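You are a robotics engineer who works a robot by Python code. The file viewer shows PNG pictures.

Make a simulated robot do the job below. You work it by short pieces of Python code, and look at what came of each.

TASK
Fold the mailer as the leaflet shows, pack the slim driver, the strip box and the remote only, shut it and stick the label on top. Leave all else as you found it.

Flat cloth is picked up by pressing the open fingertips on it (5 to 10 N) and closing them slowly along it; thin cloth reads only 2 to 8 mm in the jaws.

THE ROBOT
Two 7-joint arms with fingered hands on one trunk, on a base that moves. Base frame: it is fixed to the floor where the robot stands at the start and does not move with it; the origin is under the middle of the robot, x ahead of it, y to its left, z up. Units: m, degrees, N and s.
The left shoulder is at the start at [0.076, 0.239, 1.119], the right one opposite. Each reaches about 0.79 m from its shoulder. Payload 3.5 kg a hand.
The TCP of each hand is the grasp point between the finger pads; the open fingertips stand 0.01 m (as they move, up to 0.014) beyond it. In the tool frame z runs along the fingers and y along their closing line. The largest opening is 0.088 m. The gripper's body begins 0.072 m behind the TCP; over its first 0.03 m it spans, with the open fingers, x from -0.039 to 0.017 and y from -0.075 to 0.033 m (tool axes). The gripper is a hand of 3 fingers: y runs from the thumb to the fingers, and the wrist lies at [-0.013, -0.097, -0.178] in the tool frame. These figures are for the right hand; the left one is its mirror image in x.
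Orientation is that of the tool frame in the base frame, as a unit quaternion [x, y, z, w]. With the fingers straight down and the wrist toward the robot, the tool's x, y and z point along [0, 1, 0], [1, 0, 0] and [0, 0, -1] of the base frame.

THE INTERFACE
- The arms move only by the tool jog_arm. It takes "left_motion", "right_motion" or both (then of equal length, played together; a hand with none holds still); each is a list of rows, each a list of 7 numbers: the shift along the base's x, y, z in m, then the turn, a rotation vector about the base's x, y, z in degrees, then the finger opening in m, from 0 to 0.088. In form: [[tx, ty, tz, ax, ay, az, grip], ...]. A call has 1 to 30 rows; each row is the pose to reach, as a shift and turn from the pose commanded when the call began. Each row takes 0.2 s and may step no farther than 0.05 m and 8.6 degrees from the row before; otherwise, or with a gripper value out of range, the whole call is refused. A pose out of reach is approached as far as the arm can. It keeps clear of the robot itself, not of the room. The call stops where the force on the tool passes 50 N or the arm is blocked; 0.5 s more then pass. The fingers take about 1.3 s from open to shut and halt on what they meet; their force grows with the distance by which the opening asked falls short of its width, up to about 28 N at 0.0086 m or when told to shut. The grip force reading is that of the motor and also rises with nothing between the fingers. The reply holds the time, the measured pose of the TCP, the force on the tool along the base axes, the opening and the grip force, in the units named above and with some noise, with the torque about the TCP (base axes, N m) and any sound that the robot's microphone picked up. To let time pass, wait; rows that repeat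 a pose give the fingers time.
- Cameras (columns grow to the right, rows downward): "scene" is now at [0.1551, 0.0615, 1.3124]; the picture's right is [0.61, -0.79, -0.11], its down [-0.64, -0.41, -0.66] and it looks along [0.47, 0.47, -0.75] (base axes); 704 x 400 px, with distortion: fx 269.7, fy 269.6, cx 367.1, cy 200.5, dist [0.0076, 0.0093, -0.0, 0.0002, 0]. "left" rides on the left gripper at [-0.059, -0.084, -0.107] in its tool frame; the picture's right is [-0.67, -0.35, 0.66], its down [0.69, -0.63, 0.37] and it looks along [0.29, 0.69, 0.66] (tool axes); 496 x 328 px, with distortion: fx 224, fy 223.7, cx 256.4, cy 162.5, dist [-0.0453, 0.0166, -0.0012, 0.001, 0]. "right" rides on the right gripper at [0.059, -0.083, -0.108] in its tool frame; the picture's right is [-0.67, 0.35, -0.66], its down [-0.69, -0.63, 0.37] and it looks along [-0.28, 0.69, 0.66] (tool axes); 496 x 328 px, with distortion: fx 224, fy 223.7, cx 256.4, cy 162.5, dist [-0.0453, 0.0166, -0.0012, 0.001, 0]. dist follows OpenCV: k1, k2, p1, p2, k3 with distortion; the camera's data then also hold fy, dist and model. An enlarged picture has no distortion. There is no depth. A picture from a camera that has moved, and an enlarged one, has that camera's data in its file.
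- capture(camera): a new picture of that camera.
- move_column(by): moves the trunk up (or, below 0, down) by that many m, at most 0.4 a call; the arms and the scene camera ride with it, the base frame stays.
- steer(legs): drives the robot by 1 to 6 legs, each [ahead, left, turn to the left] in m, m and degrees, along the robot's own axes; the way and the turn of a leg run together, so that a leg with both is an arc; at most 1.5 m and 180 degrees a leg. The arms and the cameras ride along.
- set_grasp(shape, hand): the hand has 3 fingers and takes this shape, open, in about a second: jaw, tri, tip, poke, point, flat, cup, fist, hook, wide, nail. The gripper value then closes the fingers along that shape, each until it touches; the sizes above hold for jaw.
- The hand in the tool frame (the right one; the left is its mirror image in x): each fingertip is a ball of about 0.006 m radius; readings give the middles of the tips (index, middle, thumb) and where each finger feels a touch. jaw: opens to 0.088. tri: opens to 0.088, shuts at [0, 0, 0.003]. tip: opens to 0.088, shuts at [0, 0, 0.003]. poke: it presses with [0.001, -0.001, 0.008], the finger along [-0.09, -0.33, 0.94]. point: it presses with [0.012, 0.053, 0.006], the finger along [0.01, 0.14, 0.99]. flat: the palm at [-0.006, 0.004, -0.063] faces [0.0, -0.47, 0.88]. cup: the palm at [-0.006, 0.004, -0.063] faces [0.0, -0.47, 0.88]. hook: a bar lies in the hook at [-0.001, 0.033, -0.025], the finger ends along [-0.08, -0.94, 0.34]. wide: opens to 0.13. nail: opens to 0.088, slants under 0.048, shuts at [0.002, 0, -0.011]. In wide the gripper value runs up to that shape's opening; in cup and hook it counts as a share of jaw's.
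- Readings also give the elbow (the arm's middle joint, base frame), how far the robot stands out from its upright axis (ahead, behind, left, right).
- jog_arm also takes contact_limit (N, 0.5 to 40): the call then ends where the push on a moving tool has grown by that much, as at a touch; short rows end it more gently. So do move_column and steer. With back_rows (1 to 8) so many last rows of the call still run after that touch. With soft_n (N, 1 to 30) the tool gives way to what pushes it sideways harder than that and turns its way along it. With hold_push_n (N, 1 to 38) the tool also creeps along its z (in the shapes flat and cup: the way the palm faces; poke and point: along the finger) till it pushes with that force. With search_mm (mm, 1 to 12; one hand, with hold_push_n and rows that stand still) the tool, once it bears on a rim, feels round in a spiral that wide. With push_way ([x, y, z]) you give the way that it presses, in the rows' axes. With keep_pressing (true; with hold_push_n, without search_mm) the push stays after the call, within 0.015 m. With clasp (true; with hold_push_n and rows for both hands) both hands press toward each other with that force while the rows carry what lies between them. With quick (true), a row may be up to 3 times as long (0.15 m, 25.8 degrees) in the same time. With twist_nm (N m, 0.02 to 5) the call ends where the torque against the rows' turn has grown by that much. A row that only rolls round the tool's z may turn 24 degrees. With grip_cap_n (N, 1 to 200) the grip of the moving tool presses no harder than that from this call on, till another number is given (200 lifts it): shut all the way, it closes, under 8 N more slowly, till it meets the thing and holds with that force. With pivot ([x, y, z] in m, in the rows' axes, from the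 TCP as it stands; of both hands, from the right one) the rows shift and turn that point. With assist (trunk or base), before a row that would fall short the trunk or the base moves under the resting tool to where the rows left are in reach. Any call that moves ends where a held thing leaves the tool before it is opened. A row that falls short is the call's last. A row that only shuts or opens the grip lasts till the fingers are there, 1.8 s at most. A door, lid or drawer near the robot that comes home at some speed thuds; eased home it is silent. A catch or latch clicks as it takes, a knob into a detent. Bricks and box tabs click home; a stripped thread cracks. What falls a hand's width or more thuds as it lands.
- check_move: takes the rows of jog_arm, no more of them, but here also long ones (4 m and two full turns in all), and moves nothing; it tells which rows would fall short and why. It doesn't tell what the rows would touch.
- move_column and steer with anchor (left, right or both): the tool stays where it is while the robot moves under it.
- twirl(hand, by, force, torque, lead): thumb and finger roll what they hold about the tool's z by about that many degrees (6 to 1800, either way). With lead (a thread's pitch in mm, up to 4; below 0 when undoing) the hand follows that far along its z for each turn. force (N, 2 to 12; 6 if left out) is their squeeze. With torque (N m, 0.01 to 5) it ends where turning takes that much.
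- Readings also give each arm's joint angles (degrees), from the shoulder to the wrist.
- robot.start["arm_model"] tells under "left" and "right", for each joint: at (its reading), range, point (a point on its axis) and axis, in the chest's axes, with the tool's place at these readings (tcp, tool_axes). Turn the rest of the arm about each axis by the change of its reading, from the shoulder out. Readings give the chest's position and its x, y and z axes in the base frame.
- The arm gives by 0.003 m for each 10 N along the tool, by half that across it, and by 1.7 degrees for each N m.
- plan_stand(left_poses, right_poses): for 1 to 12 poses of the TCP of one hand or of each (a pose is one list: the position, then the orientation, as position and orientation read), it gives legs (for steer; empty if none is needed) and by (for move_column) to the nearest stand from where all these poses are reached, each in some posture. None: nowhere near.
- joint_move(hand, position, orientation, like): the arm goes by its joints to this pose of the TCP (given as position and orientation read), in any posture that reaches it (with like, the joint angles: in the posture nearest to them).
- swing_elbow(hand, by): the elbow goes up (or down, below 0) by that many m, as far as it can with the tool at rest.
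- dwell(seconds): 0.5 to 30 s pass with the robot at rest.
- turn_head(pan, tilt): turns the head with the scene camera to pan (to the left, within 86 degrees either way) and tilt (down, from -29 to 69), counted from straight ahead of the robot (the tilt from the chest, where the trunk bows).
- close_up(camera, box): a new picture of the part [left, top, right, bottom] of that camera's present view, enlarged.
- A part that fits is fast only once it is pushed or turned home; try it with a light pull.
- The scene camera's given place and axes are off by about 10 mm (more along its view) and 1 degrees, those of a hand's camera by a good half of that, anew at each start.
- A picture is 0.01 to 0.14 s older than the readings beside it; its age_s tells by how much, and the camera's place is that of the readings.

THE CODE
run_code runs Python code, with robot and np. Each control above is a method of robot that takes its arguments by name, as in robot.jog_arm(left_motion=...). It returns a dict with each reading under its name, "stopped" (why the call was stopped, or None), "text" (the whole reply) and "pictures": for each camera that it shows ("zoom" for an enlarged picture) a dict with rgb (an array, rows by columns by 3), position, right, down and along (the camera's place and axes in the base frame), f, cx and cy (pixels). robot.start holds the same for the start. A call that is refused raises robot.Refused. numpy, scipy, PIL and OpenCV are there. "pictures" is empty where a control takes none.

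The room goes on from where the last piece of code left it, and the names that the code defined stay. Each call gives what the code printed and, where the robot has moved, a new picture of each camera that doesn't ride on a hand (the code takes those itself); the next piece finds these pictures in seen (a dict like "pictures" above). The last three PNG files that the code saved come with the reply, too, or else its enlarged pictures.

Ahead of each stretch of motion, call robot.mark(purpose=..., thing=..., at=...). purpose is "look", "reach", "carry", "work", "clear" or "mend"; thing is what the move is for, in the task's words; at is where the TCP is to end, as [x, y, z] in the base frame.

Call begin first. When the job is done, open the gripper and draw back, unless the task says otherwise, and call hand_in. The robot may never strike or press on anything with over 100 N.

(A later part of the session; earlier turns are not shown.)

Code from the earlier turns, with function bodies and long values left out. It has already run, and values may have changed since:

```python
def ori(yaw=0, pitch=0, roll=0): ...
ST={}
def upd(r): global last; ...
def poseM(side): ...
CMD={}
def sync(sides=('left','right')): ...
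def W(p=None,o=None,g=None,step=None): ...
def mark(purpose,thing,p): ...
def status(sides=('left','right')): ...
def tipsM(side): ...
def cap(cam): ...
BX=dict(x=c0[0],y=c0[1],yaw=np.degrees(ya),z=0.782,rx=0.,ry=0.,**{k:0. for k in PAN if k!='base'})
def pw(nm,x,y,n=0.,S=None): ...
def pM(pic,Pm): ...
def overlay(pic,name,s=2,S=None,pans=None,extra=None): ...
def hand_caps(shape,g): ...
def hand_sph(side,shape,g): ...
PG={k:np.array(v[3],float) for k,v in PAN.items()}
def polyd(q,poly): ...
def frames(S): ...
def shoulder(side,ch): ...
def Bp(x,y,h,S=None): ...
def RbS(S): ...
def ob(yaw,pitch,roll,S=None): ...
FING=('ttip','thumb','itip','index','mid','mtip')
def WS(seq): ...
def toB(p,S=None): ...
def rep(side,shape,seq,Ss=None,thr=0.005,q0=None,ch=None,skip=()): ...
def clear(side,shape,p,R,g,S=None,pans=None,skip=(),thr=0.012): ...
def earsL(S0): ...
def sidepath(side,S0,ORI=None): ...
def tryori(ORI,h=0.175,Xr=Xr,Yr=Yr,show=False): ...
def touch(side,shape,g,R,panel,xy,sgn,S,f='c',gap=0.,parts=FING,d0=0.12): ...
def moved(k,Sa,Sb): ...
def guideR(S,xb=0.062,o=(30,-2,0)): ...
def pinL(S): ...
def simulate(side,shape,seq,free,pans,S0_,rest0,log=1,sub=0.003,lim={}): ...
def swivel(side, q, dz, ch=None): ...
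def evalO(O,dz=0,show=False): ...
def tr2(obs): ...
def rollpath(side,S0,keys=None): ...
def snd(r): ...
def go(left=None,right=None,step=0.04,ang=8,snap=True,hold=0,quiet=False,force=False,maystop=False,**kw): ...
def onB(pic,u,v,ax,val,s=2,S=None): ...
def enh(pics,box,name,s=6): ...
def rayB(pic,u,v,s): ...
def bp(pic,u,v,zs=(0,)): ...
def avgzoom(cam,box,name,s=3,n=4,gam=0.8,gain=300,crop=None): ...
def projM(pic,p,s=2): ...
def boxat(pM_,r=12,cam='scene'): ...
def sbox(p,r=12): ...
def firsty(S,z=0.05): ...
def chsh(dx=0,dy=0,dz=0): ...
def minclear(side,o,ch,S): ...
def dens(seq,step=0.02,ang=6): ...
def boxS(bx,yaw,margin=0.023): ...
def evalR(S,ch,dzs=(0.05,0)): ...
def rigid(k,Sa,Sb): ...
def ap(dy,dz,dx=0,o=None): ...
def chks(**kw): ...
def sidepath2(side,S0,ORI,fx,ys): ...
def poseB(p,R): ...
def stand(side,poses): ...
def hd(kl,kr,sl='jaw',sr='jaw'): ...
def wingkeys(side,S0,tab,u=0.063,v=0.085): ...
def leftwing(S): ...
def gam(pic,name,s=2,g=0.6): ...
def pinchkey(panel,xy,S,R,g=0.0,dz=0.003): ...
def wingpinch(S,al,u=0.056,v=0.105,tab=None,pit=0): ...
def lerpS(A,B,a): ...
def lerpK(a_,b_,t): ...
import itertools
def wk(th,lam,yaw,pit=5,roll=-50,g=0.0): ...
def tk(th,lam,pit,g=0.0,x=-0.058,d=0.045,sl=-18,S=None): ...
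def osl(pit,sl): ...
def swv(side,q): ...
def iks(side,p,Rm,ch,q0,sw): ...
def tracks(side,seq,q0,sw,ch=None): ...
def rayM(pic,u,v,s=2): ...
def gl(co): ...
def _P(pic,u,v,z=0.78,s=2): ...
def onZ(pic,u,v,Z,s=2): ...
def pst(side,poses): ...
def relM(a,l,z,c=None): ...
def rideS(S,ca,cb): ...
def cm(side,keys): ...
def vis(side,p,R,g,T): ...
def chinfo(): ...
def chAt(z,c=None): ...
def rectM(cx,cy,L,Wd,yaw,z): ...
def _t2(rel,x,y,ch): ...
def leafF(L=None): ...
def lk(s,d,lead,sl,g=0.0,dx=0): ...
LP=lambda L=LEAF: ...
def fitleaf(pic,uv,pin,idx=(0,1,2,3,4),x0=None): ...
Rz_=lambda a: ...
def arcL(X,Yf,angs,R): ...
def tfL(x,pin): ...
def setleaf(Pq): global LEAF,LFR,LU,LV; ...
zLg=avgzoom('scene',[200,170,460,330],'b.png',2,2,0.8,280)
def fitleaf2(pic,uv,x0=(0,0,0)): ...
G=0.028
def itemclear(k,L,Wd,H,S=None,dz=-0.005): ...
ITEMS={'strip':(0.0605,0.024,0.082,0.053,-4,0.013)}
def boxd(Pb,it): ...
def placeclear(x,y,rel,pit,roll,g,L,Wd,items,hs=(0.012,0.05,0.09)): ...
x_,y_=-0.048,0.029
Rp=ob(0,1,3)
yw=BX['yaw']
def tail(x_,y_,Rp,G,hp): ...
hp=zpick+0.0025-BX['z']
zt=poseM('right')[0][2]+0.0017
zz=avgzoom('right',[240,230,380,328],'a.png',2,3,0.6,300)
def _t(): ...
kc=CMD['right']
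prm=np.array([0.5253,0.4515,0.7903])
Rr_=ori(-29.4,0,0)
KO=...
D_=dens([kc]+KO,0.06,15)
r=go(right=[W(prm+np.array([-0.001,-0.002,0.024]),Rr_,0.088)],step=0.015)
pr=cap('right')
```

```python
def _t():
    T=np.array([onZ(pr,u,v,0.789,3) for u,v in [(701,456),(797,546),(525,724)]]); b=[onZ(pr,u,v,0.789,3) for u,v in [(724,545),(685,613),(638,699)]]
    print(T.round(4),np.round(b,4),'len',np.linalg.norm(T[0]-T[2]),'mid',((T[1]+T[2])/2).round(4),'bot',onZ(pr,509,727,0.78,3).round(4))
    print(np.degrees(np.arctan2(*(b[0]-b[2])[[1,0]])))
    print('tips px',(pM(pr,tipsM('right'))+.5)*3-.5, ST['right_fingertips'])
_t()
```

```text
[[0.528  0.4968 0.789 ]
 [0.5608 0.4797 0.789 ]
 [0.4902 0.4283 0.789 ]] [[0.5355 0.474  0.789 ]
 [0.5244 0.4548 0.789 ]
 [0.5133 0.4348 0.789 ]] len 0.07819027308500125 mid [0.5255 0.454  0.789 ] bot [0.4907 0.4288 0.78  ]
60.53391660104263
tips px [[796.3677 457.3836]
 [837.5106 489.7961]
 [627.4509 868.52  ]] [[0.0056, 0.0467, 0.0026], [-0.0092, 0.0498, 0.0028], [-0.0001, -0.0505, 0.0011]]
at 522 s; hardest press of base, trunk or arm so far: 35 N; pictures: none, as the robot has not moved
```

```python
prm=np.array([0.5258,0.4562,0.7908]); off=poseM('right')[0]-CMD['right'][0]; off[2]=0; print(off)
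r=go(right=[W(prm-off+np.array([0,0,0.014]),Rr_,0.088,0.006)],quiet=True); off=poseM('right')[0]-CMD['right'][0]; print(poseM('right')[0],off)
r=go(right=[W(prm-off*np.array([1,1,0.5]),Rr_,0.088,0.005)],contact_limit=3,maystop=True)
pr=cap('right'); gam(pr,'r.png',2,0.7)
```

```text
[ 0.0004 -0.0001  0.    ]
[0.5243 0.4564 0.8038] [-0.0011  0.0001 -0.001 ]
t 524.0 stopped: None
right p [0.5263 0.4552 0.7913] ypr [-29.4  -0.3  -0.3] F [-0.8  0.4 -0.2] w 0.0869 gf 0.0 el [0.49 0.07 0.98] q [ 32  72   0  48  62 -73  61]
at 524 s; hardest press of base, trunk or arm so far: 35 N; pictures: scene, r.png
```

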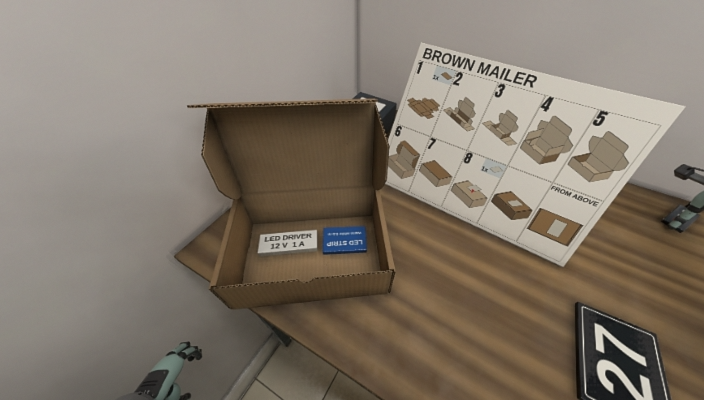

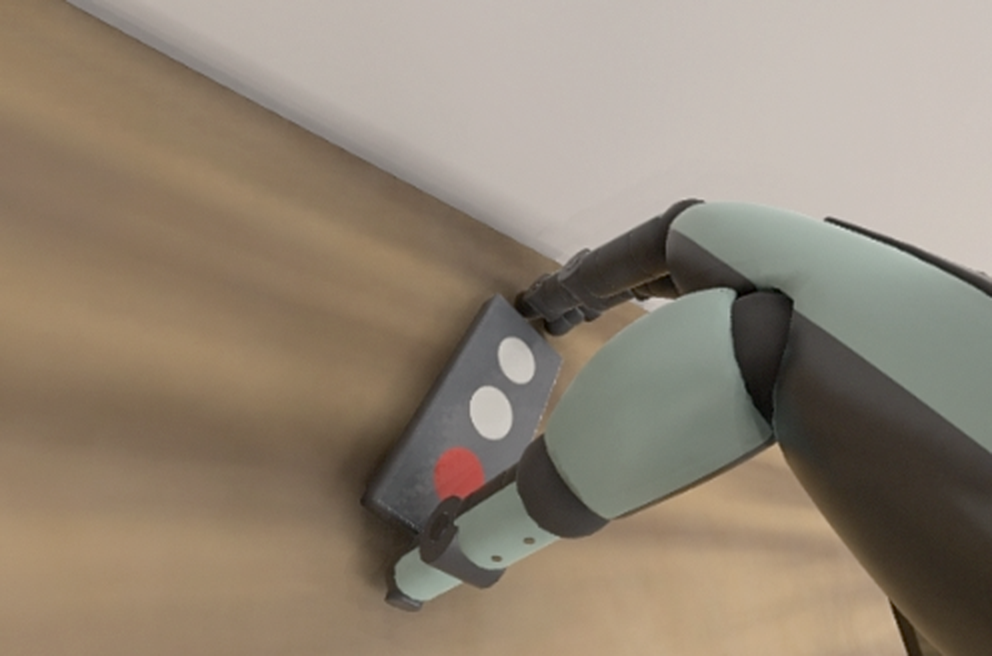

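```python
status(['left','right'])
print(ITEMS)
```

```text
t 524.0 stopped: None
left p [-0.232  -0.2725  0.6394] ypr [35.4  4.5 -0. ] F [ 1.  -0.5  0.1] w 0.0476 gf 0.1 el [-0.04 -0.63  0.81] q [-21  19  -3 132  25 -63  29]
right p [0.5263 0.4552 0.7913] ypr [-29.4  -0.3  -0.3] F [-0.8  0.4 -0.2] w 0.0869 gf 0.0 el [0.49 0.07 0.98] q [ 32  72   0  48  62 -73  61]
{'strip': (0.0605, 0.024, 0.082, 0.053, -4, 0.013), 'drv': (-0.0495, 0.028, 0.11, 0.041, 0, 0.013)}
at 524 s; hardest press of base, trunk or arm so far: 35 N; pictures: none, as the robot has not moved
```

```python
pr=cap('right'); gam(pr,'a.png',2,0.7)
ps=cap('scene'); gam(ps,'b.png',2,0.7)
print(tipsM('right'))
print(last['text'][-1500:])
```

```text
[[0.5443 0.4986 0.7884]
 [0.5588 0.4941 0.7883]
 [0.5015 0.4112 0.7905]]
time_s: 524.0
left_position: [0.2051, 0.5146, 0.6394]
left_orientation: [0.252, 0.967, 0.038, 0.01]
left_force: [0.0, -1.1, 0.1]
left_moment: [0.0, 0.01, 0.0]
left_width: 0.0476
left_gripper_force: 0.1
left_shape: jaw
left_fingertips: [[-0.0052, 0.0308, 0.0032], [0.0096, 0.0314, 0.003], [0.0004, -0.0311, 0.0016]]
left_joint angles: [-20.9, 18.8, -3.3, 131.5, 25.2, -62.9, 28.9]
left_elbow: [-0.0346, 0.1933, 0.8139]
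right_position: [1.1876, 0.1414, 0.7913]
right_orientation: [0.732, 0.682, -0.004, 0.0]
right_force: [0.0, 0.9, -0.2]
right_moment: [-0.01, 0.01, 0.01]
right_width: 0.0869
right_gripper_force: 0.0
right_shape: jaw
right_fingertips: [[0.0056, 0.0467, 0.0026], [-0.0092, 0.0498, 0.0028], [-0.0001, -0.0505, 0.0011]]
right_joint angles: [32.5, 71.5, -0.5, 48.3, 62.4, -72.7, 61.1]
right_elbow: [0.8291, 0.0087, 0.9772]
right joints allow a turn about the tool's z of: [40.0, -40.0]
trunk travel left (down, up): [-0.152, 0.303]
robot x, y, heading: [0.2895, 0.0916, 60.7]
stands out: [0.517, 0.26, 0.392, 0.824]
chest position: [0.3133, 0.1307, 1.0697]
chest axes: [[0.4762, 0.8456, -0.2413], [-0.8712, 0.491, 0.0013], [0.1196, 0.2096, 0.9704]]
head pan, tilt: [-8.0, 35.9]
hardest press of base, trunk or arm so far: 35 N
stops so far: 6, the hardest at 52 N
at 524 s; hardest press of base, trunk or arm so far: 35 N; pictures: a.png, b.png
```

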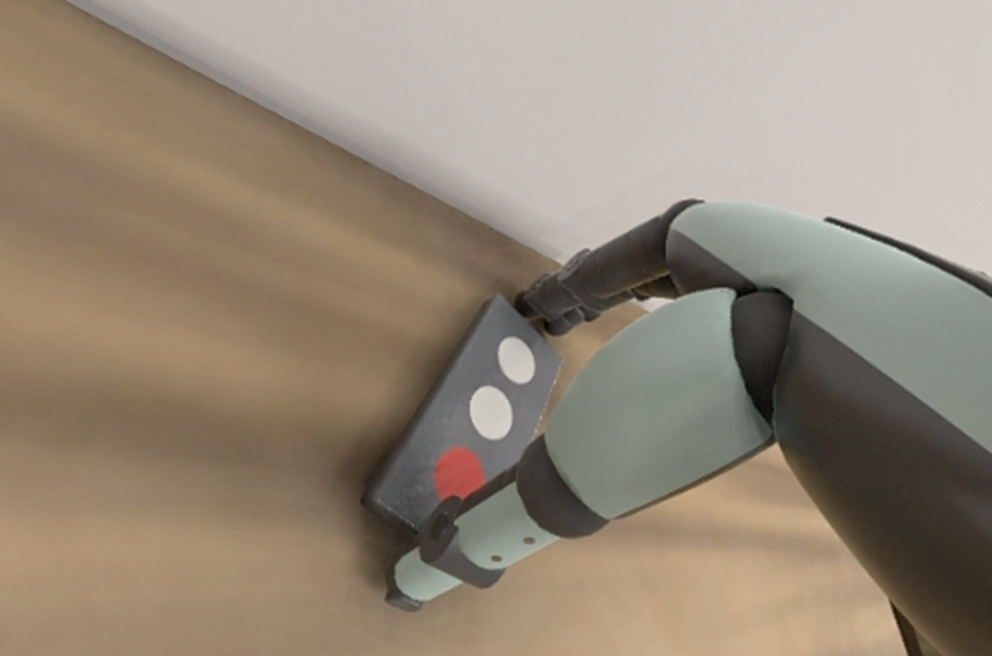

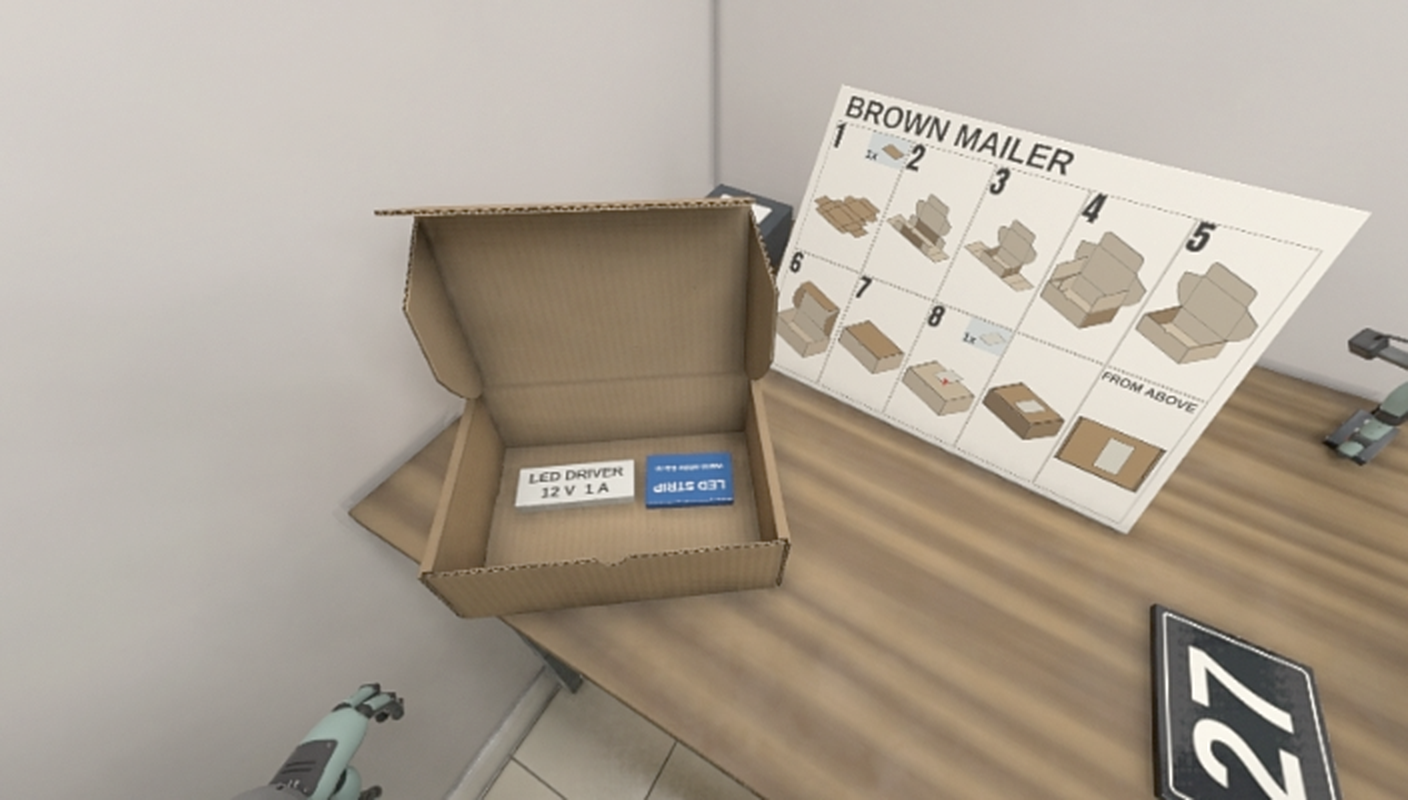

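```python
pc=CMD['right'][0].copy(); print(pc)
pk=np.array([pc[0],pc[1],pc[2]-0.0017]); Rk=ori(-29.4,1.2,0)
mark('reach','remote',pk)
r=go(right=[W(pk,Rk,0.085)],contact_limit=4,maystop=True)
print(tipsM('right'))
r=go(right=[W(pk,Rk,0.066)],grip_cap_n=13,hold=3,maystop=True)
print(tipsM('right')); print([l for l in last['text'].split('\n') if 'touch' in l])
pr=cap('right'); gam(pr,'a.png',2,0.7)
```

```text
[0.5269 0.4561 0.7913]
t 524.5 stopped: None
right p [0.5265 0.4566 0.7883] ypr [-29.4   1.1  -0.2] F [ 0.3  0.9 -0.6] w 0.0803 gf 0.1 el [0.5  0.07 0.98] q [ 31  72   0  50  61 -71  62]
[[0.5443 0.4983 0.7848]
 [0.5586 0.4951 0.7862]
 [0.5021 0.4141 0.7864]]
t 525.8 stopped: None
right p [0.5264 0.4565 0.7885] ypr [-29.5   1.   -0.1] F [ 0.2 -0.1  0.9] w 0.0752 gf 12.5 el [0.5  0.07 0.98] q [ 31  72   0  50  61 -71  62]
  > right_touch: [[0.0057, 0.0409, -0.0004], [-0.0091, 0.0411, 0.0037], [-0.0004, -0.0395, 0.0006]]
[[0.5435 0.497  0.786 ]
 [0.5567 0.4915 0.7861]
 [0.5047 0.4188 0.7861]]
['right_touch: [[0.0057, 0.0409, -0.0004], [-0.0091, 0.0411, 0.0037], [-0.0004, -0.0395, 0.0006]]']
at 526 s; hardest press of base, trunk or arm so far: 35 N; pictures: scene, a.png
```

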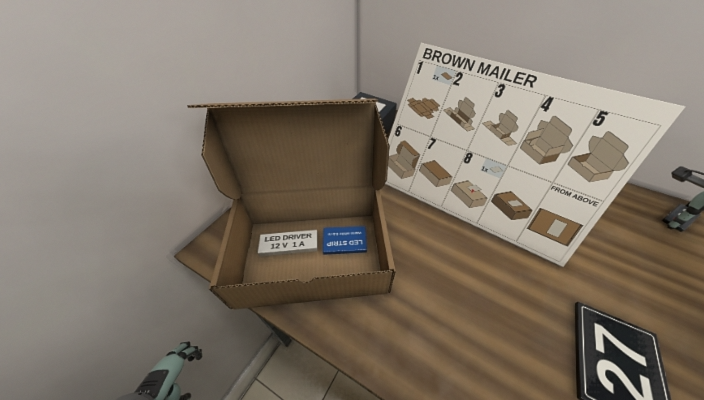

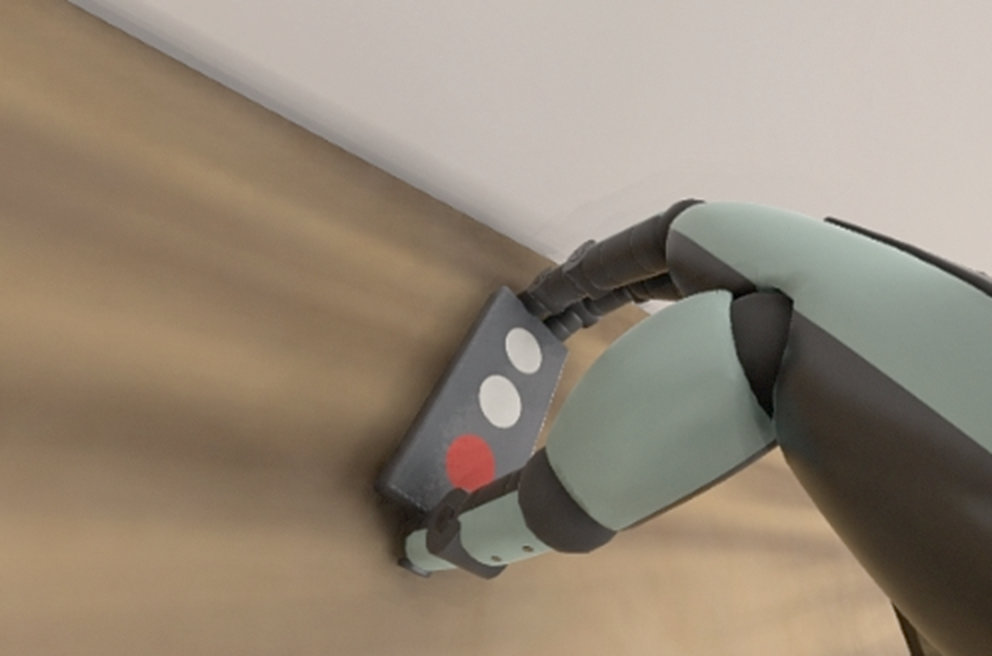

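```python
G=0.066; pk=CMD['right'][0].copy(); Rk=CMD['right'][1]
print(pk, BX)
for (x,y,rel,pit,roll) in [(-0.02,-0.038,90,0,0),(-0.04,-0.038,90,0,0),(-0.02,-0.034,80,0,0),(-0.02,-0.032,75,0,0),(0.0,-0.032,70,0,0),(-0.03,-0.03,70,0,0),(-0.03,-0.034,80,0,5),(-0.03,-0.034,80,0,-5),(-0.04,-0.036,85,0,0)]:
    print((x,y,rel,pit,roll),placeclear(x,y,rel,pit,roll,0.084,0.034,0.08,ITEMS))
```

```text
[0.5269 0.4561 0.7896] {'x': np.float64(-0.11897890034999398), 'y': np.float64(-0.010319111754490838), 'yaw': np.float64(34.6456752955064), 'z': 0.7822, 'rx': 0, 'ry': 0, 'fw': 90.7, 'bw': 90, 'lid': np.float64(-9.749375857322283), 'tuck': np.float64(71.16922694981393), 'wL': np.float64(94.87854796377003), 'eFL': 90, 'eBL': 90, 'sL': 90, 'tL': 90, 'iL': 90, 'wR': np.float64(83.60631269576622), 'eFR': 90, 'eBR': np.float64(89.74125583170014), 'sR': 90, 'tR': 90, 'iR': 90}
(-0.02, -0.038, 90, 0, 0) (0.011, 'front')
(-0.04, -0.038, 90, 0, 0) (0.011, 'front')
(-0.02, -0.034, 80, 0, 0) (0.0083, 'front')
(-0.02, -0.032, 75, 0, 0) (0.0072, 'front')
(0.0, -0.032, 70, 0, 0) (0.0043, 'front')
(-0.03, -0.03, 70, 0, 0) (0.0057, 'h-drv')
(-0.03, -0.034, 80, 0, 5) (0.0083, 'front')
(-0.03, -0.034, 80, 0, -5) (0.0083, 'front')
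(-0.04, -0.036, 85, 0, 0) (0.0096, 'front')
at 526 s; hardest press of base, trunk or arm so far: 35 N; pictures: none, as the robot has not moved
```

```python
x_,y_=-0.03,-0.036; rel=84; Rp=ob(rel,0,0); hp=0.7896-0.7822+0.0025
s1=[(pk,Rk,G),(pk+[0,0,0.012],Rk,G),(np.array([0.5,0.41,0.85]),ori(-25,1,0),G)]
d1=dens(s1,0.04,8)
q1=rep('right','jaw',d1)
ch2=chAt(1.205)
yw=BX['yaw']+rel; print('final yaw',yw)
s2=[(np.array([0.5,0.41,0.986]),ori(-25,1,0),G),(np.array([0.405,0.385,1.07]),ori(5,1,0),G),(np.array([0.305,0.285,1.092]),ori(40,1,0),G),(np.array([0.16,0.15,1.02]),ori(78,1,0),G),
    (Bp(0.16,-0.06,0.155),ori(yw-10,1,3),G),(Bp(x_+0.05,-0.035,0.135),Rp,G),(Bp(x_+0.005,y_-0.004,0.092),Rp,G),(Bp(x_,y_,0.04),Rp,G),(Bp(x_,y_,hp),Rp,G)]
d2=dens(s2,0.045,8)
q2=rep('right','jaw',d2,q0=q1,ch=ch2,thr=0.012)
print([itemclear(k,0.034,0.08,0.01) for k in d2])
```

```text
0 [0.527 0.456 0.79 ] g0.066 [ 31  71  -1  50  61 -71  63]  el [0.5  0.08 0.98] itip/table:0.7 mtip/table:0.7 ttip/table:-1.0 
1 [0.527 0.456 0.802] g0.066 [ 31  72   0  51  62 -73  63]  el [0.5  0.08 0.98]  
2 [0.513 0.433 0.826] g0.066 [ 21  76   5  65  67 -79  70]  el [0.53 0.06 0.99]  
3 [0.5  0.41 0.85] g0.066 [ 12  80  11  75  72 -83  75]  el [0.55 0.04 1.01]  
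final yaw 118.64567529550641
0 [0.5   0.41  0.986] g0.066 [ 26  72  -3  62  65 -84  69]  el [0.53 0.03 1.13]  
1 [0.476 0.404 1.007] g0.066 [ 25  74  -2  68  70 -85  65]  el [0.54 0.03 1.14]  
2 [0.452 0.397 1.028] g0.066 [ 25  75   0  72  74 -86  60]  el [0.54 0.03 1.14]  
3 [0.429 0.391 1.049] g0.066 [ 26  76   1  74  79 -88  55]  el [0.54 0.03 1.15]  
4 [0.405 0.385 1.07 ] g0.066 [ 28  76   1  76  83 -90  50]  el [0.54 0.04 1.16]  
5 [0.385 0.365 1.074] g0.066 [ 25  77   3  82  87 -90  47]  el [0.54 0.03 1.16]  
6 [0.365 0.345 1.079] g0.066 [ 22  77   6  87  91 -90  44]  el [0.55 0.02 1.15]  
7 [0.345 0.325 1.083] g0.066 [ 21  77   7  91  95 -91  41]  el [0.55 0.02 1.15]  
8 [0.325 0.305 1.088] g0.066 [ 20  77   8  95  99 -91  38]  el [0.55 0.02 1.15]  
9 [0.305 0.285 1.092] g0.066 [ 20  77   8  98 103 -92  35]  el [0.55 0.02 1.15]  
10 [0.276 0.258 1.078] g0.066 [ 20  75   7 103 104 -92  32]  el [0.55 0.02 1.14]  
11 [0.247 0.231 1.063] g0.066 [ 20  72   5 108 104 -91  30]  el [0.54 0.02 1.13]  
12 [0.218 0.204 1.049] g0.066 [ 22  69   2 111 104 -91  27]  el [0.53 0.02 1.11]  
13 [0.189 0.177 1.034] g0.066 [ 24  66  -2 114 104 -91  24]  el [0.52 0.03 1.1 ]  
14 [0.16 0.15 1.02] g0.066 [ 26  62  -6 116 104 -92  22]  el [0.5  0.03 1.08]  
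15 [0.137 0.126 1.003] g0.066 [ 28  58 -10 117 103 -92  19]  el [0.49 0.03 1.07]  
16 [0.115 0.103 0.987] g0.066 [ 29  54 -14 117 103 -93  16]  el [0.47 0.04 1.06]  
17 [0.092 0.079 0.97 ] g0.066 [ 31  50 -18 116 102 -93  13]  el [0.45 0.04 1.04]  
18 [0.069 0.055 0.954] g0.066 [ 33  46 -23 114 101 -94  10]  el [0.42 0.03 1.03]  
19 [0.047 0.031 0.937] g0.066 [ 34  41 -26 112 101 -94   6]  el [0.4  0.03 1.02]  
20 [0.014 0.017 0.932] g0.066 [ 38  36 -30 109  98 -95   6]  el [0.37 0.03 1.01]  
21 [-0.018  0.002  0.927] g0.066 [ 41  31 -33 105  95 -95   5]  el [0.34 0.03 1.01]  
22 [-0.05  -0.013  0.922] g0.066 [ 44  26 -36 100  92 -94   4]  el [0.3  0.02 1.01]  
23 [-0.083 -0.028  0.917] g0.066 [ 47  20 -38  94  90 -93   1]  el [0.27 0.01 1.01]  ARM-box:26
24 [-0.1   -0.043  0.896] g0.066 [ 47  16 -40  90  85 -90  -1]  el [ 0.26 -0.    1.  ]  ARM-box:23
25 [-0.117 -0.057  0.874] g0.066 [ 46  12 -41  86  81 -87  -3]  el [ 0.24 -0.02  1.  ]  ARM-box:28
26 [-0.12  -0.057  0.848] g0.066 [ 45  11 -41  82  79 -83  -8]  el [ 0.24 -0.03  0.99]  
27 [-0.123 -0.057  0.822] g0.066 [ 43   9 -42  77  76 -80 -13]  el [ 0.24 -0.04  0.98]  
28 [-0.123 -0.057  0.792] g0.066 [ 42   8 -42  72  75 -75 -18]  el [ 0.24 -0.05  0.98] itip/base:-0.8 mtip/base:-0.8 ttip/base:-0.9 itip/table:2.4 mtip/table:2.4 ttip/table:2.3 ARM-box:29
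[('leaf', 0.157), ('leaf', 0.131), ('leaf', 0.107), ('leaf', 0.086), ('leaf', 0.068), ('leaf', 0.051), ('leaf', 0.034), ('leaf', 0.029), ('leaf', 0.032), ('leaf', 0.042), ('leaf', 0.056), ('leaf', 0.078), ('leaf', 0.1), ('leaf', 0.123), ('leaf', 0.146), ('wR', 0.126), ('wR', 0.102), ('wR', 0.076), ('wR', 0.056), ('iR', 0.059), ('tR', 0.054), ('tR', 0.048), ('fw', 0.051), ('fw', 0.051), ('fw', 0.034), ('fw', 0.026), ('fw', 0.028), ('fw', 0.03), ('fw', 0.031)]
at 526 s; hardest press of base, trunk or arm so far: 35 N; pictures: none, as the robot has not moved
```

```python
mark('carry','remote',Bp(x_,y_,hp))
r=go(right=[W(pk+[0,0,0.012],Rk,G,0.008),W(np.array([0.5,0.41,0.85]),ori(-25,1,0),G)],step=0.03)
pr=cap('right'); gam(pr,'a.png',2,0.7)
```

```text
t 527.3 stopped: None
right p [0.5006 0.4088 0.8493] ypr [-25.1   0.8  -0.2] F [ 0.2  0.4 -0.5] w 0.0752 gf 13.2 el [0.55 0.04 1.01] q [ 12  80  11  75  72 -83  74]
  > right_touch: [[0.0046, 0.0412, -0.0004], [-0.0086, 0.041, 0.0031], [0.0003, -0.0381, 0.0011]]
at 527 s; hardest press of base, trunk or arm so far: 35 N; pictures: scene, a.png
```

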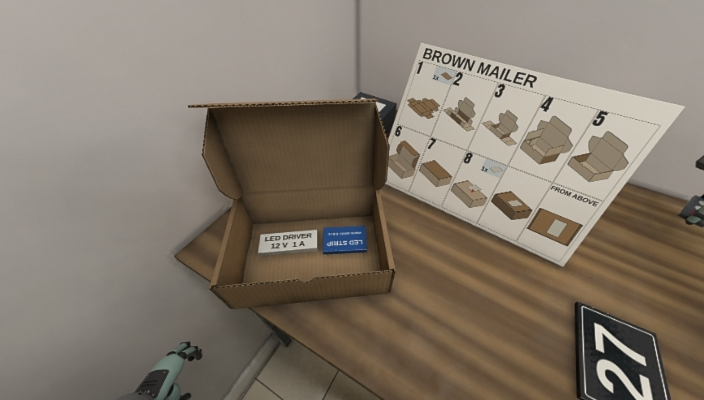

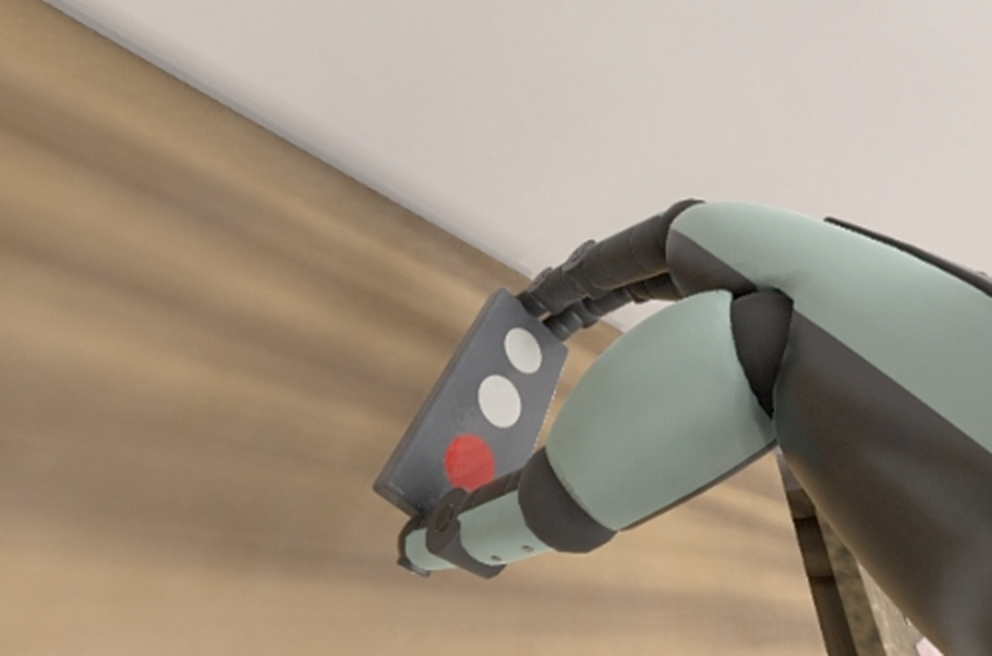

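```python
r=upd(robot.move_column(by=0.136)); sync(); status(['left','right']); print(chinfo())
p0=CMD['right'][0]
s2=[(p0,CMD['right'][1],G),(np.array([0.41,0.38,1.07]),ori(5,1,0),G),(np.array([0.31,0.275,1.095]),ori(40,1,0),G),(np.array([0.16,0.14,1.02]),ori(78,1,0),G),
    (Bp(0.16,-0.06,0.155),ori(yw-10,1,3),G),(Bp(x_+0.05,-0.035,0.135),Rp,G),(Bp(x_+0.005,y_-0.004,0.092),Rp,G),(Bp(x_,y_,0.04),Rp,G),(Bp(x_,y_,hp),Rp,G)]
d2=dens(s2,0.045,8)
q2=rep('right','jaw',d2,thr=0.012)
print(min(itemclear(k,0.034,0.08,0.01)[1] for k in d2))
```

```text
t 529.5 stopped: None
left p [-0.232  -0.2716  0.7749] ypr [35.4  4.8  0.3] F [-0.7 -0.5  0.2] w 0.0476 gf 0.0 el [-0.04 -0.63  0.94] q [-20  18  -5 123  26 -65  29]
right p [0.4999 0.4104 0.983 ] ypr [-24.9   0.9  -0.2] F [-0.3  1.2 -1.1] w 0.0752 gf 13.1 el [0.52 0.04 1.13] q [ 25  70   0  63  63 -84  68]
  > right_touch: [[0.0052, 0.0414, 0.0018], [-0.0093, 0.0408, 0.0028], [0.0006, -0.0388, 0.0019]]
chest z 1.213 fwd -0.005 bow 4.4 shR [ 0.364 -0.21   1.209] shL [-0.029 -0.487  1.21 ] [-0.288, 0.167] 35 N swv 26 60
None
0 [0.5   0.41  0.983] g0.066 [ 26  69  -1  62  62 -84  68]  el [0.53 0.04 1.13]  
1 [0.477 0.403 1.005] g0.066 [ 24  71   1  68  67 -86  64]  el [0.53 0.03 1.13]  
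2 [0.455 0.395 1.026] g0.066 [ 24  73   3  73  72 -87  60]  el [0.54 0.03 1.14]  
3 [0.432 0.388 1.048] g0.066 [ 24  74   4  76  77 -89  55]  el [0.54 0.03 1.15]  
4 [0.41 0.38 1.07] g0.066 [ 25  75   5  78  82 -91  50]  el [0.54 0.03 1.15]  
5 [0.39  0.359 1.075] g0.066 [ 22  75   7  84  86 -91  48]  el [0.55 0.03 1.15]  
6 [0.37  0.338 1.08 ] g0.066 [ 19  75   9  89  90 -92  45]  el [0.55 0.02 1.15]  
7 [0.35  0.317 1.085] g0.066 [ 18  76  11  94  94 -93  42]  el [0.56 0.02 1.15]  
8 [0.33  0.296 1.09 ] g0.066 [ 17  76  12  98  98 -93  39]  el [0.56 0.01 1.15]  
9 [0.31  0.275 1.095] g0.066 [ 17  75  12 101 102 -94  36]  el [0.56 0.01 1.15]  
10 [0.28  0.248 1.08 ] g0.066 [ 17  73  11 106 103 -94  34]  el [0.56 0.01 1.14]  
11 [0.25  0.221 1.065] g0.066 [ 18  70   8 110 103 -93  31]  el [0.55 0.02 1.12]  
12 [0.22  0.194 1.05 ] g0.066 [ 20  67   4 114 103 -93  29]  el [0.54 0.02 1.11]  
13 [0.19  0.167 1.035] g0.066 [ 22  64  -1 116 103 -93  26]  el [0.52 0.02 1.09]  
14 [0.16 0.14 1.02] g0.066 [ 25  60  -5 118 102 -93  23]  el [0.5  0.03 1.08]  
15 [0.132 0.113 0.999] g0.066 [ 27  55 -11 118 102 -94  19]  el [0.48 0.03 1.06]  
16 [0.103 0.086 0.979] g0.066 [ 29  50 -16 117 101 -94  15]  el [0.46 0.03 1.04]  
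17 [0.075 0.058 0.958] g0.066 [ 31  45 -21 115 100 -95  11]  el [0.43 0.03 1.03]  
18 [0.047 0.031 0.937] g0.066 [ 33  39 -26 112 100 -96   5]  el [0.4  0.02 1.02]  
19 [0.014 0.017 0.932] g0.066 [ 37  34 -29 108  97 -96   5]  el [0.37 0.02 1.01]  
20 [-0.018  0.002  0.927] g0.066 [ 40  29 -32 104  94 -96   4]  el [0.33 0.02 1.01]  
21 [-0.05  -0.013  0.922] g0.066 [ 43  24 -35  99  91 -95   3]  el [0.3  0.01 1.01]  
22 [-0.083 -0.028  0.917] g0.066 [ 46  19 -37  94  88 -94   0]  el [0.27 0.01 1.01]  ARM-box:26
23 [-0.1   -0.043  0.896] g0.066 [ 45  15 -39  90  84 -91  -2]  el [ 0.26 -0.01  1.  ]  ARM-box:23
24 [-0.117 -0.057  0.874] g0.066 [ 45  11 -40  85  80 -87  -5]  el [ 0.24 -0.02  1.  ]  ARM-box:28
25 [-0.12  -0.057  0.848] g0.066 [ 44  10 -41  81  77 -84  -9]  el [ 0.24 -0.03  0.99]  
26 [-0.123 -0.057  0.822] g0.066 [ 43   8 -41  76  75 -80 -14]  el [ 0.24 -0.04  0.99]  
27 [-0.123 -0.057  0.792] g0.066 [ 41   7 -41  71  73 -75 -20]  el [ 0.24 -0.05  0.98] itip/base:-0.8 mtip/base:-0.8 ttip/base:-0.9 itip/table:2.4 mtip/table:2.4 ttip/table:2.3 ARM-box:29
0.026
at 529 s; hardest press of base, trunk or arm so far: 35 N; pictures: scene
```

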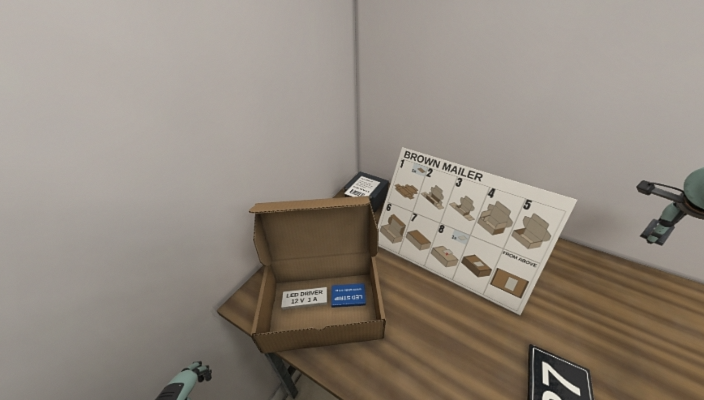

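```python
r=go(right=WS(s2[1:-1]),step=0.045)
pr=cap('right'); gam(pr,'a.png',2,0.7)
avgzoom('scene',[220,200,440,360],'b.png',s=2)
```

```text
t 535.1 stopped: None
right p [-0.1262 -0.0578  0.8239] ypr [118.6   0.    0.3] F [-0.3 -0.3  0.3] w 0.0758 gf 13.0 el [ 0.24 -0.02  1.  ] q [ 45  12 -46  77  78 -75 -12]
  > right_touch: [[0.0047, 0.0408, 0.0017], [-0.0088, 0.0409, 0.0031], [-0.0015, -0.0388, 0.0006]]
  resync right [-0.003  -0.0008  0.0017]
at 535 s; hardest press of base, trunk or arm so far: 35 N; pictures: scene, a.png, b.png
```

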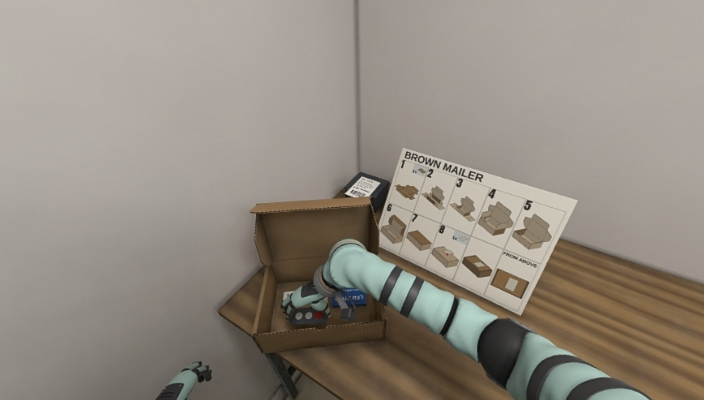

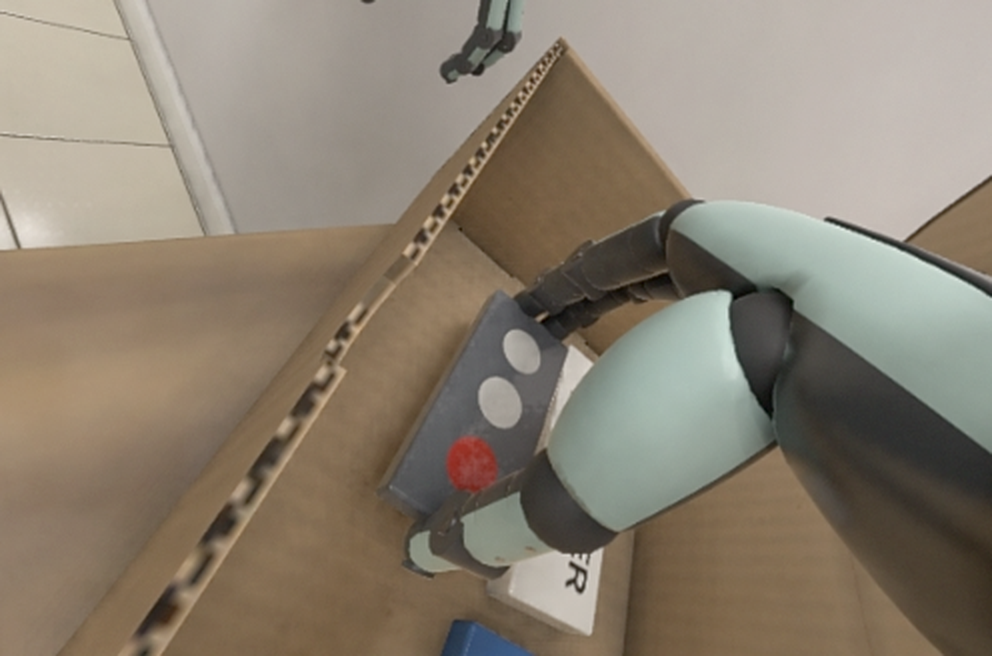

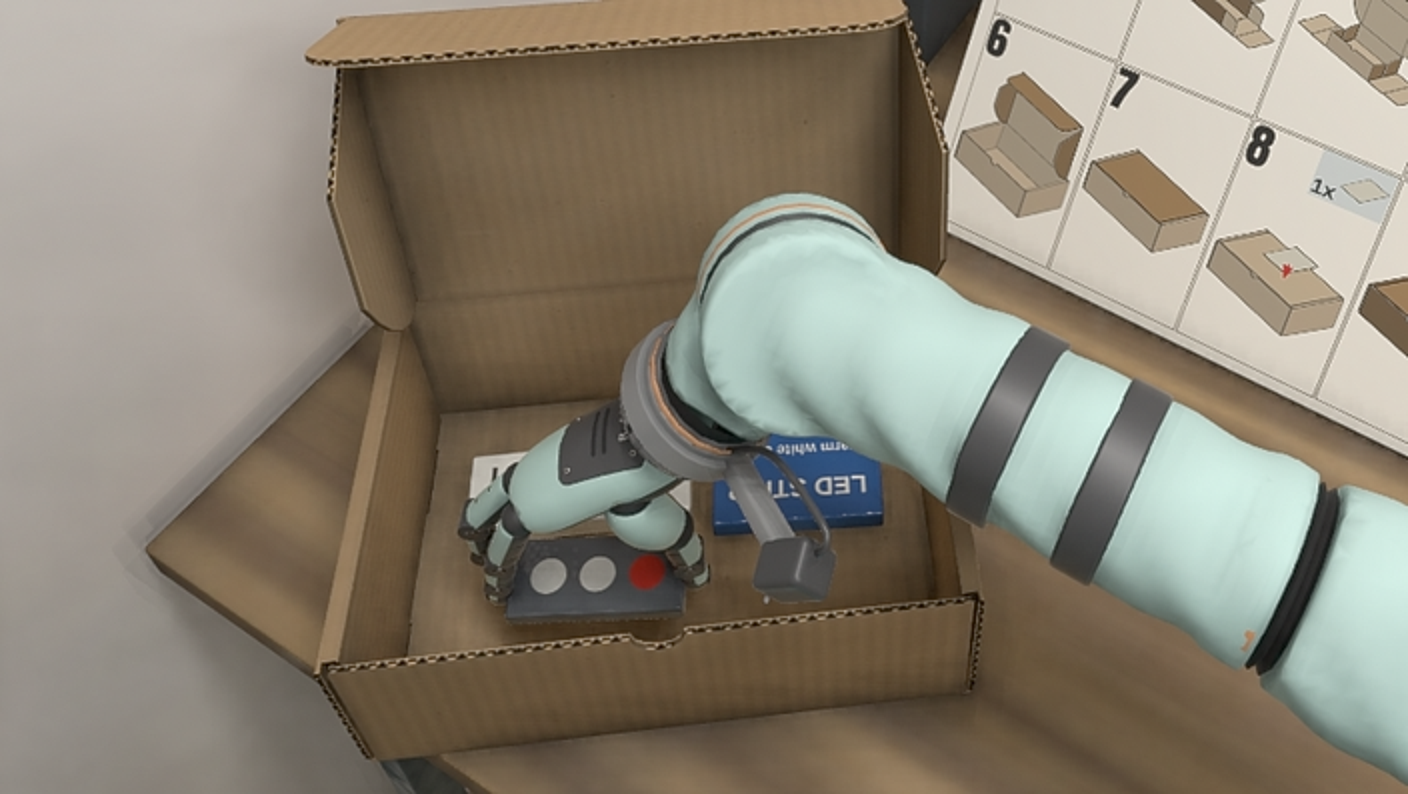

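```python
r=go(right=[W(Bp(x_,y_,0.02),Rp,G),W(Bp(x_,y_,hp-0.001),Rp,G,0.006)],contact_limit=3,maystop=True)
print(toB(poseM('right')[0]),tipsM('right'))
```

```text
t 537.2 stopped: stopped in row 3 (right hand): the force on the tool changed by as much as was asked; the commanded pose now lies on the row's line, as far along as the tool got
right p [-0.123  -0.0568  0.7943] ypr [118.6   0.    0.3] F [ 0.3 -0.   0.4] w 0.0756 gf 13.4 el [ 0.24 -0.03  0.99] q [ 44  11 -47  73  77 -71 -18]
  > right_touch: [[0.0054, 0.0406, 0.0015], [-0.0088, 0.0415, 0.0032], [0.0004, -0.0395, 0.0016]]
[-0.0297 -0.036   0.0121] [[-0.1598 -0.0837  0.7907]
 [-0.1671 -0.0706  0.7911]
 [-0.0849 -0.036   0.7922]]
at 537 s; hardest press of base, trunk or arm so far: 35 N; pictures: scene
```

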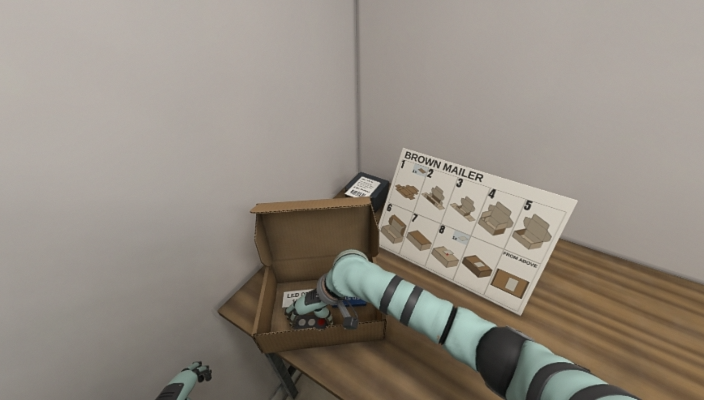

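```python
am=robot.start['arm_model']['left']
print([j['range'] for j in am['joints']] if 'joints' in am else am)
C_,_=hand_caps('jaw',0.055)
for c in C_: print(c[0],np.round(c[1],3),np.round(c[2],3),c[3])
print(FING)
```

```text
{'at': [45.33, 127.8, -69.25, 135.48, 56.97, -21.82, 69.0], 'range': [[-66.0, 170.0], [-23.0, 147.0], [-147.0, 147.0], [2.0, 144.0], [-164.0, 164.0], [-164.0, 164.0], [-172.0, 172.0]], 'point': [[0.0367, 0.1713, 0.0011], [0.0508, 0.2369, 0.0069], [0.028, 0.311, 0.0533], [0.0001, 0.4961, 0.1544], [0.0853, 0.495, 0.1104], [0.2391, 0.4389, 0.0055], [0.2794, 0.439, -0.0319]], 'axis': [[0.0011, -0.9549, -0.297], [0.7012, -0.211, 0.681], [0.252, -0.8202, -0.5136], [-0.4194, 0.3857, -0.8218], [-0.7911, 0.2886, 0.5393], [-0.9169, -0.3097, -0.2518], [-0.7322, -0.0011, 0.6811]], 'slides': [False, False, False, False, False, False, False], 'tcp': [0.3656, 0.4265, -0.1526], 'tool_axes': [[0.0002, 1.0, 0.0018], [0.9846, -0.0005, 0.1749], [0.1749, 0.0017, -0.9846]]}
ttip [ 0.    -0.034  0.003] [ 0.    -0.038 -0.016] 0.0063
thumb [ 0.    -0.038 -0.016] [ 0.    -0.038 -0.044] 0.0072
thumb [ 0.    -0.038 -0.044] [ 0.    -0.014 -0.076] 0.012
itip [0.005 0.033 0.003] [ 0.005  0.04  -0.012] 0.0062
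index [ 0.005  0.04  -0.012] [ 0.005  0.044 -0.03 ] 0.0068
index [ 0.005  0.044 -0.03 ] [ 0.005  0.032 -0.064] 0.0072
mid [-0.014  0.03  -0.066] [-0.011  0.044 -0.03 ] 0.0072
mid [-0.011  0.044 -0.03 ] [-0.01   0.04  -0.012] 0.0068
mtip [-0.01   0.04  -0.012] [-0.009  0.033  0.003] 0.0062
palm [ 0.004  0.024 -0.07 ] [ 0.    -0.04  -0.105] 0.013
palm [-0.014  0.024 -0.07 ] [-0.024 -0.04  -0.105] 0.013
wrist [-0.013 -0.056 -0.123] [-0.013 -0.08  -0.155] 0.041
wrist [-0.013 -0.097 -0.178] [-0.013 -0.097 -0.178] 0.062
cam [ 0.064 -0.094 -0.118] [ 0.064 -0.094 -0.118] 0.022
cam [ 0.06  -0.094 -0.12 ] [ 0.02  -0.075 -0.125] 0.01
('ttip', 'thumb', 'itip', 'index', 'mid', 'mtip')
at 537 s; hardest press of base, trunk or arm so far: 35 N; pictures: none, as the robot has not moved
```

```python
from scipy.optimize import brentq
def SS(th,ph=None,**kw):
    S=dict(BX); S['lid']=th
    if ph is not None: S['tuck']=ph
    S.update(kw); return S
def gapto(side,k,panel,S,parts):
    Pn,Rn,Nn=hand_sph(side,'jaw',k[2]); m=np.isin(Nn,parts); Rp_,tp_=frames(S)[panel]
    L=((Pn[m]@k[1].T+k[0])-tp_)@Rp_
    return (polyd(L,PG[panel])-Rn[m]-.0015).min()
def ck(th,ph,s,pit,g=None,x=0.0,roll=0,yaw=0,fgap=0.,tgap=0.):
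    S=SS(th,ph); R=ob(yaw,pit,roll)
    f=lambda g_: touch('left','jaw',g_,R,'tuck',(x,0.343+s),-1,S,f='t',gap=tgap,parts=('ttip','thumb'),d0=0.05)
    if g is None:
        def h(g_):
            k=f(g_); Pn,Rn,Nn=hand_sph('left','jaw',g_); m=np.isin(Nn,('itip','mtip','index','mid')); Rp_,tp_=frames(S)['lid']
            L=((Pn[m]@k[1].T+k[0])-tp_)@Rp_; d=polyd(L,PG['lid']); d=np.where((L[:,2]>0)&(L[:,1]<0.343),-d,d)
            return (d-Rn[m]-.0015).min()-fgap
        gs=np.arange(0.088,0.01,-0.001); g=0.088
        for g_ in gs:
            if h(g_)<0: break
            g=g_
    k=f(g); return k,S
def fcontact(k,S):
    Pn,Rn,Nn=hand_sph('left','jaw',k[2]); Rp_,tp_=frames(S)['lid']; L=((Pn[Nn=='itip'][0]@k[1].T+k[0])-tp_)@Rp_
    return round(0.343-L[1],3),round(-L[2]-0.0077,4)
for th,ph,s,pit,g in [(-10,71,0.03,-5,0.06),(-10,85,0.03,-5,0.06),(0,88,0.032,-5,0.055),(10,88,0.033,-5,None),(20,88,0.034,-5,None),(30,87,0.035,-5,None),(40,85,0.036,-3,None),(50,85,0.037,3,None),(56,95,0.039,8,None),(60,106,0.04,14,None),(66,106,0.04,18,None),(72,105,0.04,22,None)]:
    k,S=ck(th,ph,s,pit,g)
    tip=toB(pw('tuck',0,0.423,0,S))
    print(th,ph,'tcp',toB(k[0]).round(3),'g%.3f'%k[2],'finger s,gap',fcontact(k,S),'tip y,h',tip[1:].round(3),{a:b for a,b in clear('left','jaw',*k,S,thr=0.006).items()})
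```

```text
-10 71 tcp [-0.     0.131  0.274] g0.060 finger s,gap (np.float64(-0.023), np.float64(0.0382)) tip y,h [0.047 0.291] {('ttip', 'tuck'): 0.0}
-10 85 tcp [-0.     0.127  0.268] g0.060 finger s,gap (np.float64(-0.017), np.float64(0.0348)) tip y,h [0.04  0.273] {('ttip', 'tuck'): 0.0}
0 88 tcp [0.    0.09  0.264] g0.055 finger s,gap (np.float64(-0.003), np.float64(0.0273)) tip y,h [0.008 0.258] {('ttip', 'tuck'): 0.0}
10 88 tcp [0.    0.046 0.257] g0.030 finger s,gap (np.float64(0.002), np.float64(0.0002)) tip y,h [-0.021  0.241] {('itip', 'lid'): 0.2, ('mtip', 'lid'): 0.2, ('itip', 'tuck'): 0.4, ('mtip', 'tuck'): 0.4, ('ttip', 'tuck'): 0.0}
20 88 tcp [-0.     0.019  0.243] g0.034 finger s,gap (np.float64(0.01), np.float64(0.0003)) tip y,h [-0.046  0.22 ] {('itip', 'lid'): 0.3, ('mtip', 'lid'): 0.3, ('itip', 'tuck'): 5.5, ('mtip', 'tuck'): 5.5, ('ttip', 'tuck'): 0.0}
30 87 tcp [ 0.    -0.005  0.224] g0.040 finger s,gap (np.float64(0.02), np.float64(0.0004)) tip y,h [-0.068  0.196] {('itip', 'lid'): 0.4, ('mtip', 'lid'): 0.4, ('ttip', 'tuck'): 0.0}
40 85 tcp [ 0.    -0.025  0.203] g0.047 finger s,gap (np.float64(0.029), np.float64(0.0003)) tip y,h [-0.086  0.17 ] {('itip', 'lid'): 0.3, ('mtip', 'lid'): 0.3, ('ttip', 'tuck'): 0.0}
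50 85 tcp [ 0.    -0.041  0.179] g0.053 finger s,gap (np.float64(0.037), np.float64(0.0005)) tip y,h [-0.098  0.138] {('itip', 'lid'): 0.5, ('mtip', 'lid'): 0.5, ('ttip', 'tuck'): 0.0}
56 95 tcp [ 0.    -0.043  0.158] g0.059 finger s,gap (np.float64(0.048), np.float64(0.0003)) tip y,h [-0.091  0.111] {('itip', 'lid'): 0.3, ('mtip', 'lid'): 0.3, ('ttip', 'tuck'): 0.0}
60 106 tcp [ 0.    -0.042  0.145] g0.058 finger s,gap (np.float64(0.054), np.float64(0.0003)) tip y,h [-0.078  0.093] {('itip', 'lid'): 0.3, ('mtip', 'lid'): 0.3, ('ttip', 'tuck'): 0.0}
66 106 tcp [ 0.    -0.046  0.131] g0.061 finger s,gap (np.float64(0.058), np.float64(0.0005)) tip y,h [-0.078  0.076] {('itip', 'lid'): 0.5, ('mtip', 'lid'): 0.5, ('ttip', 'tuck'): 0.0}
72 105 tcp [ 0.    -0.048  0.116] g0.064 finger s,gap (np.float64(0.061), np.float64(0.0005)) tip y,h [-0.077  0.059] {('itip', 'lid'): 0.5, ('mtip', 'lid'): 0.5, ('ttip', 'tuck'): 0.0}
at 537 s; hardest press of base, trunk or arm so far: 35 N; pictures: none, as the robot has not moved
```

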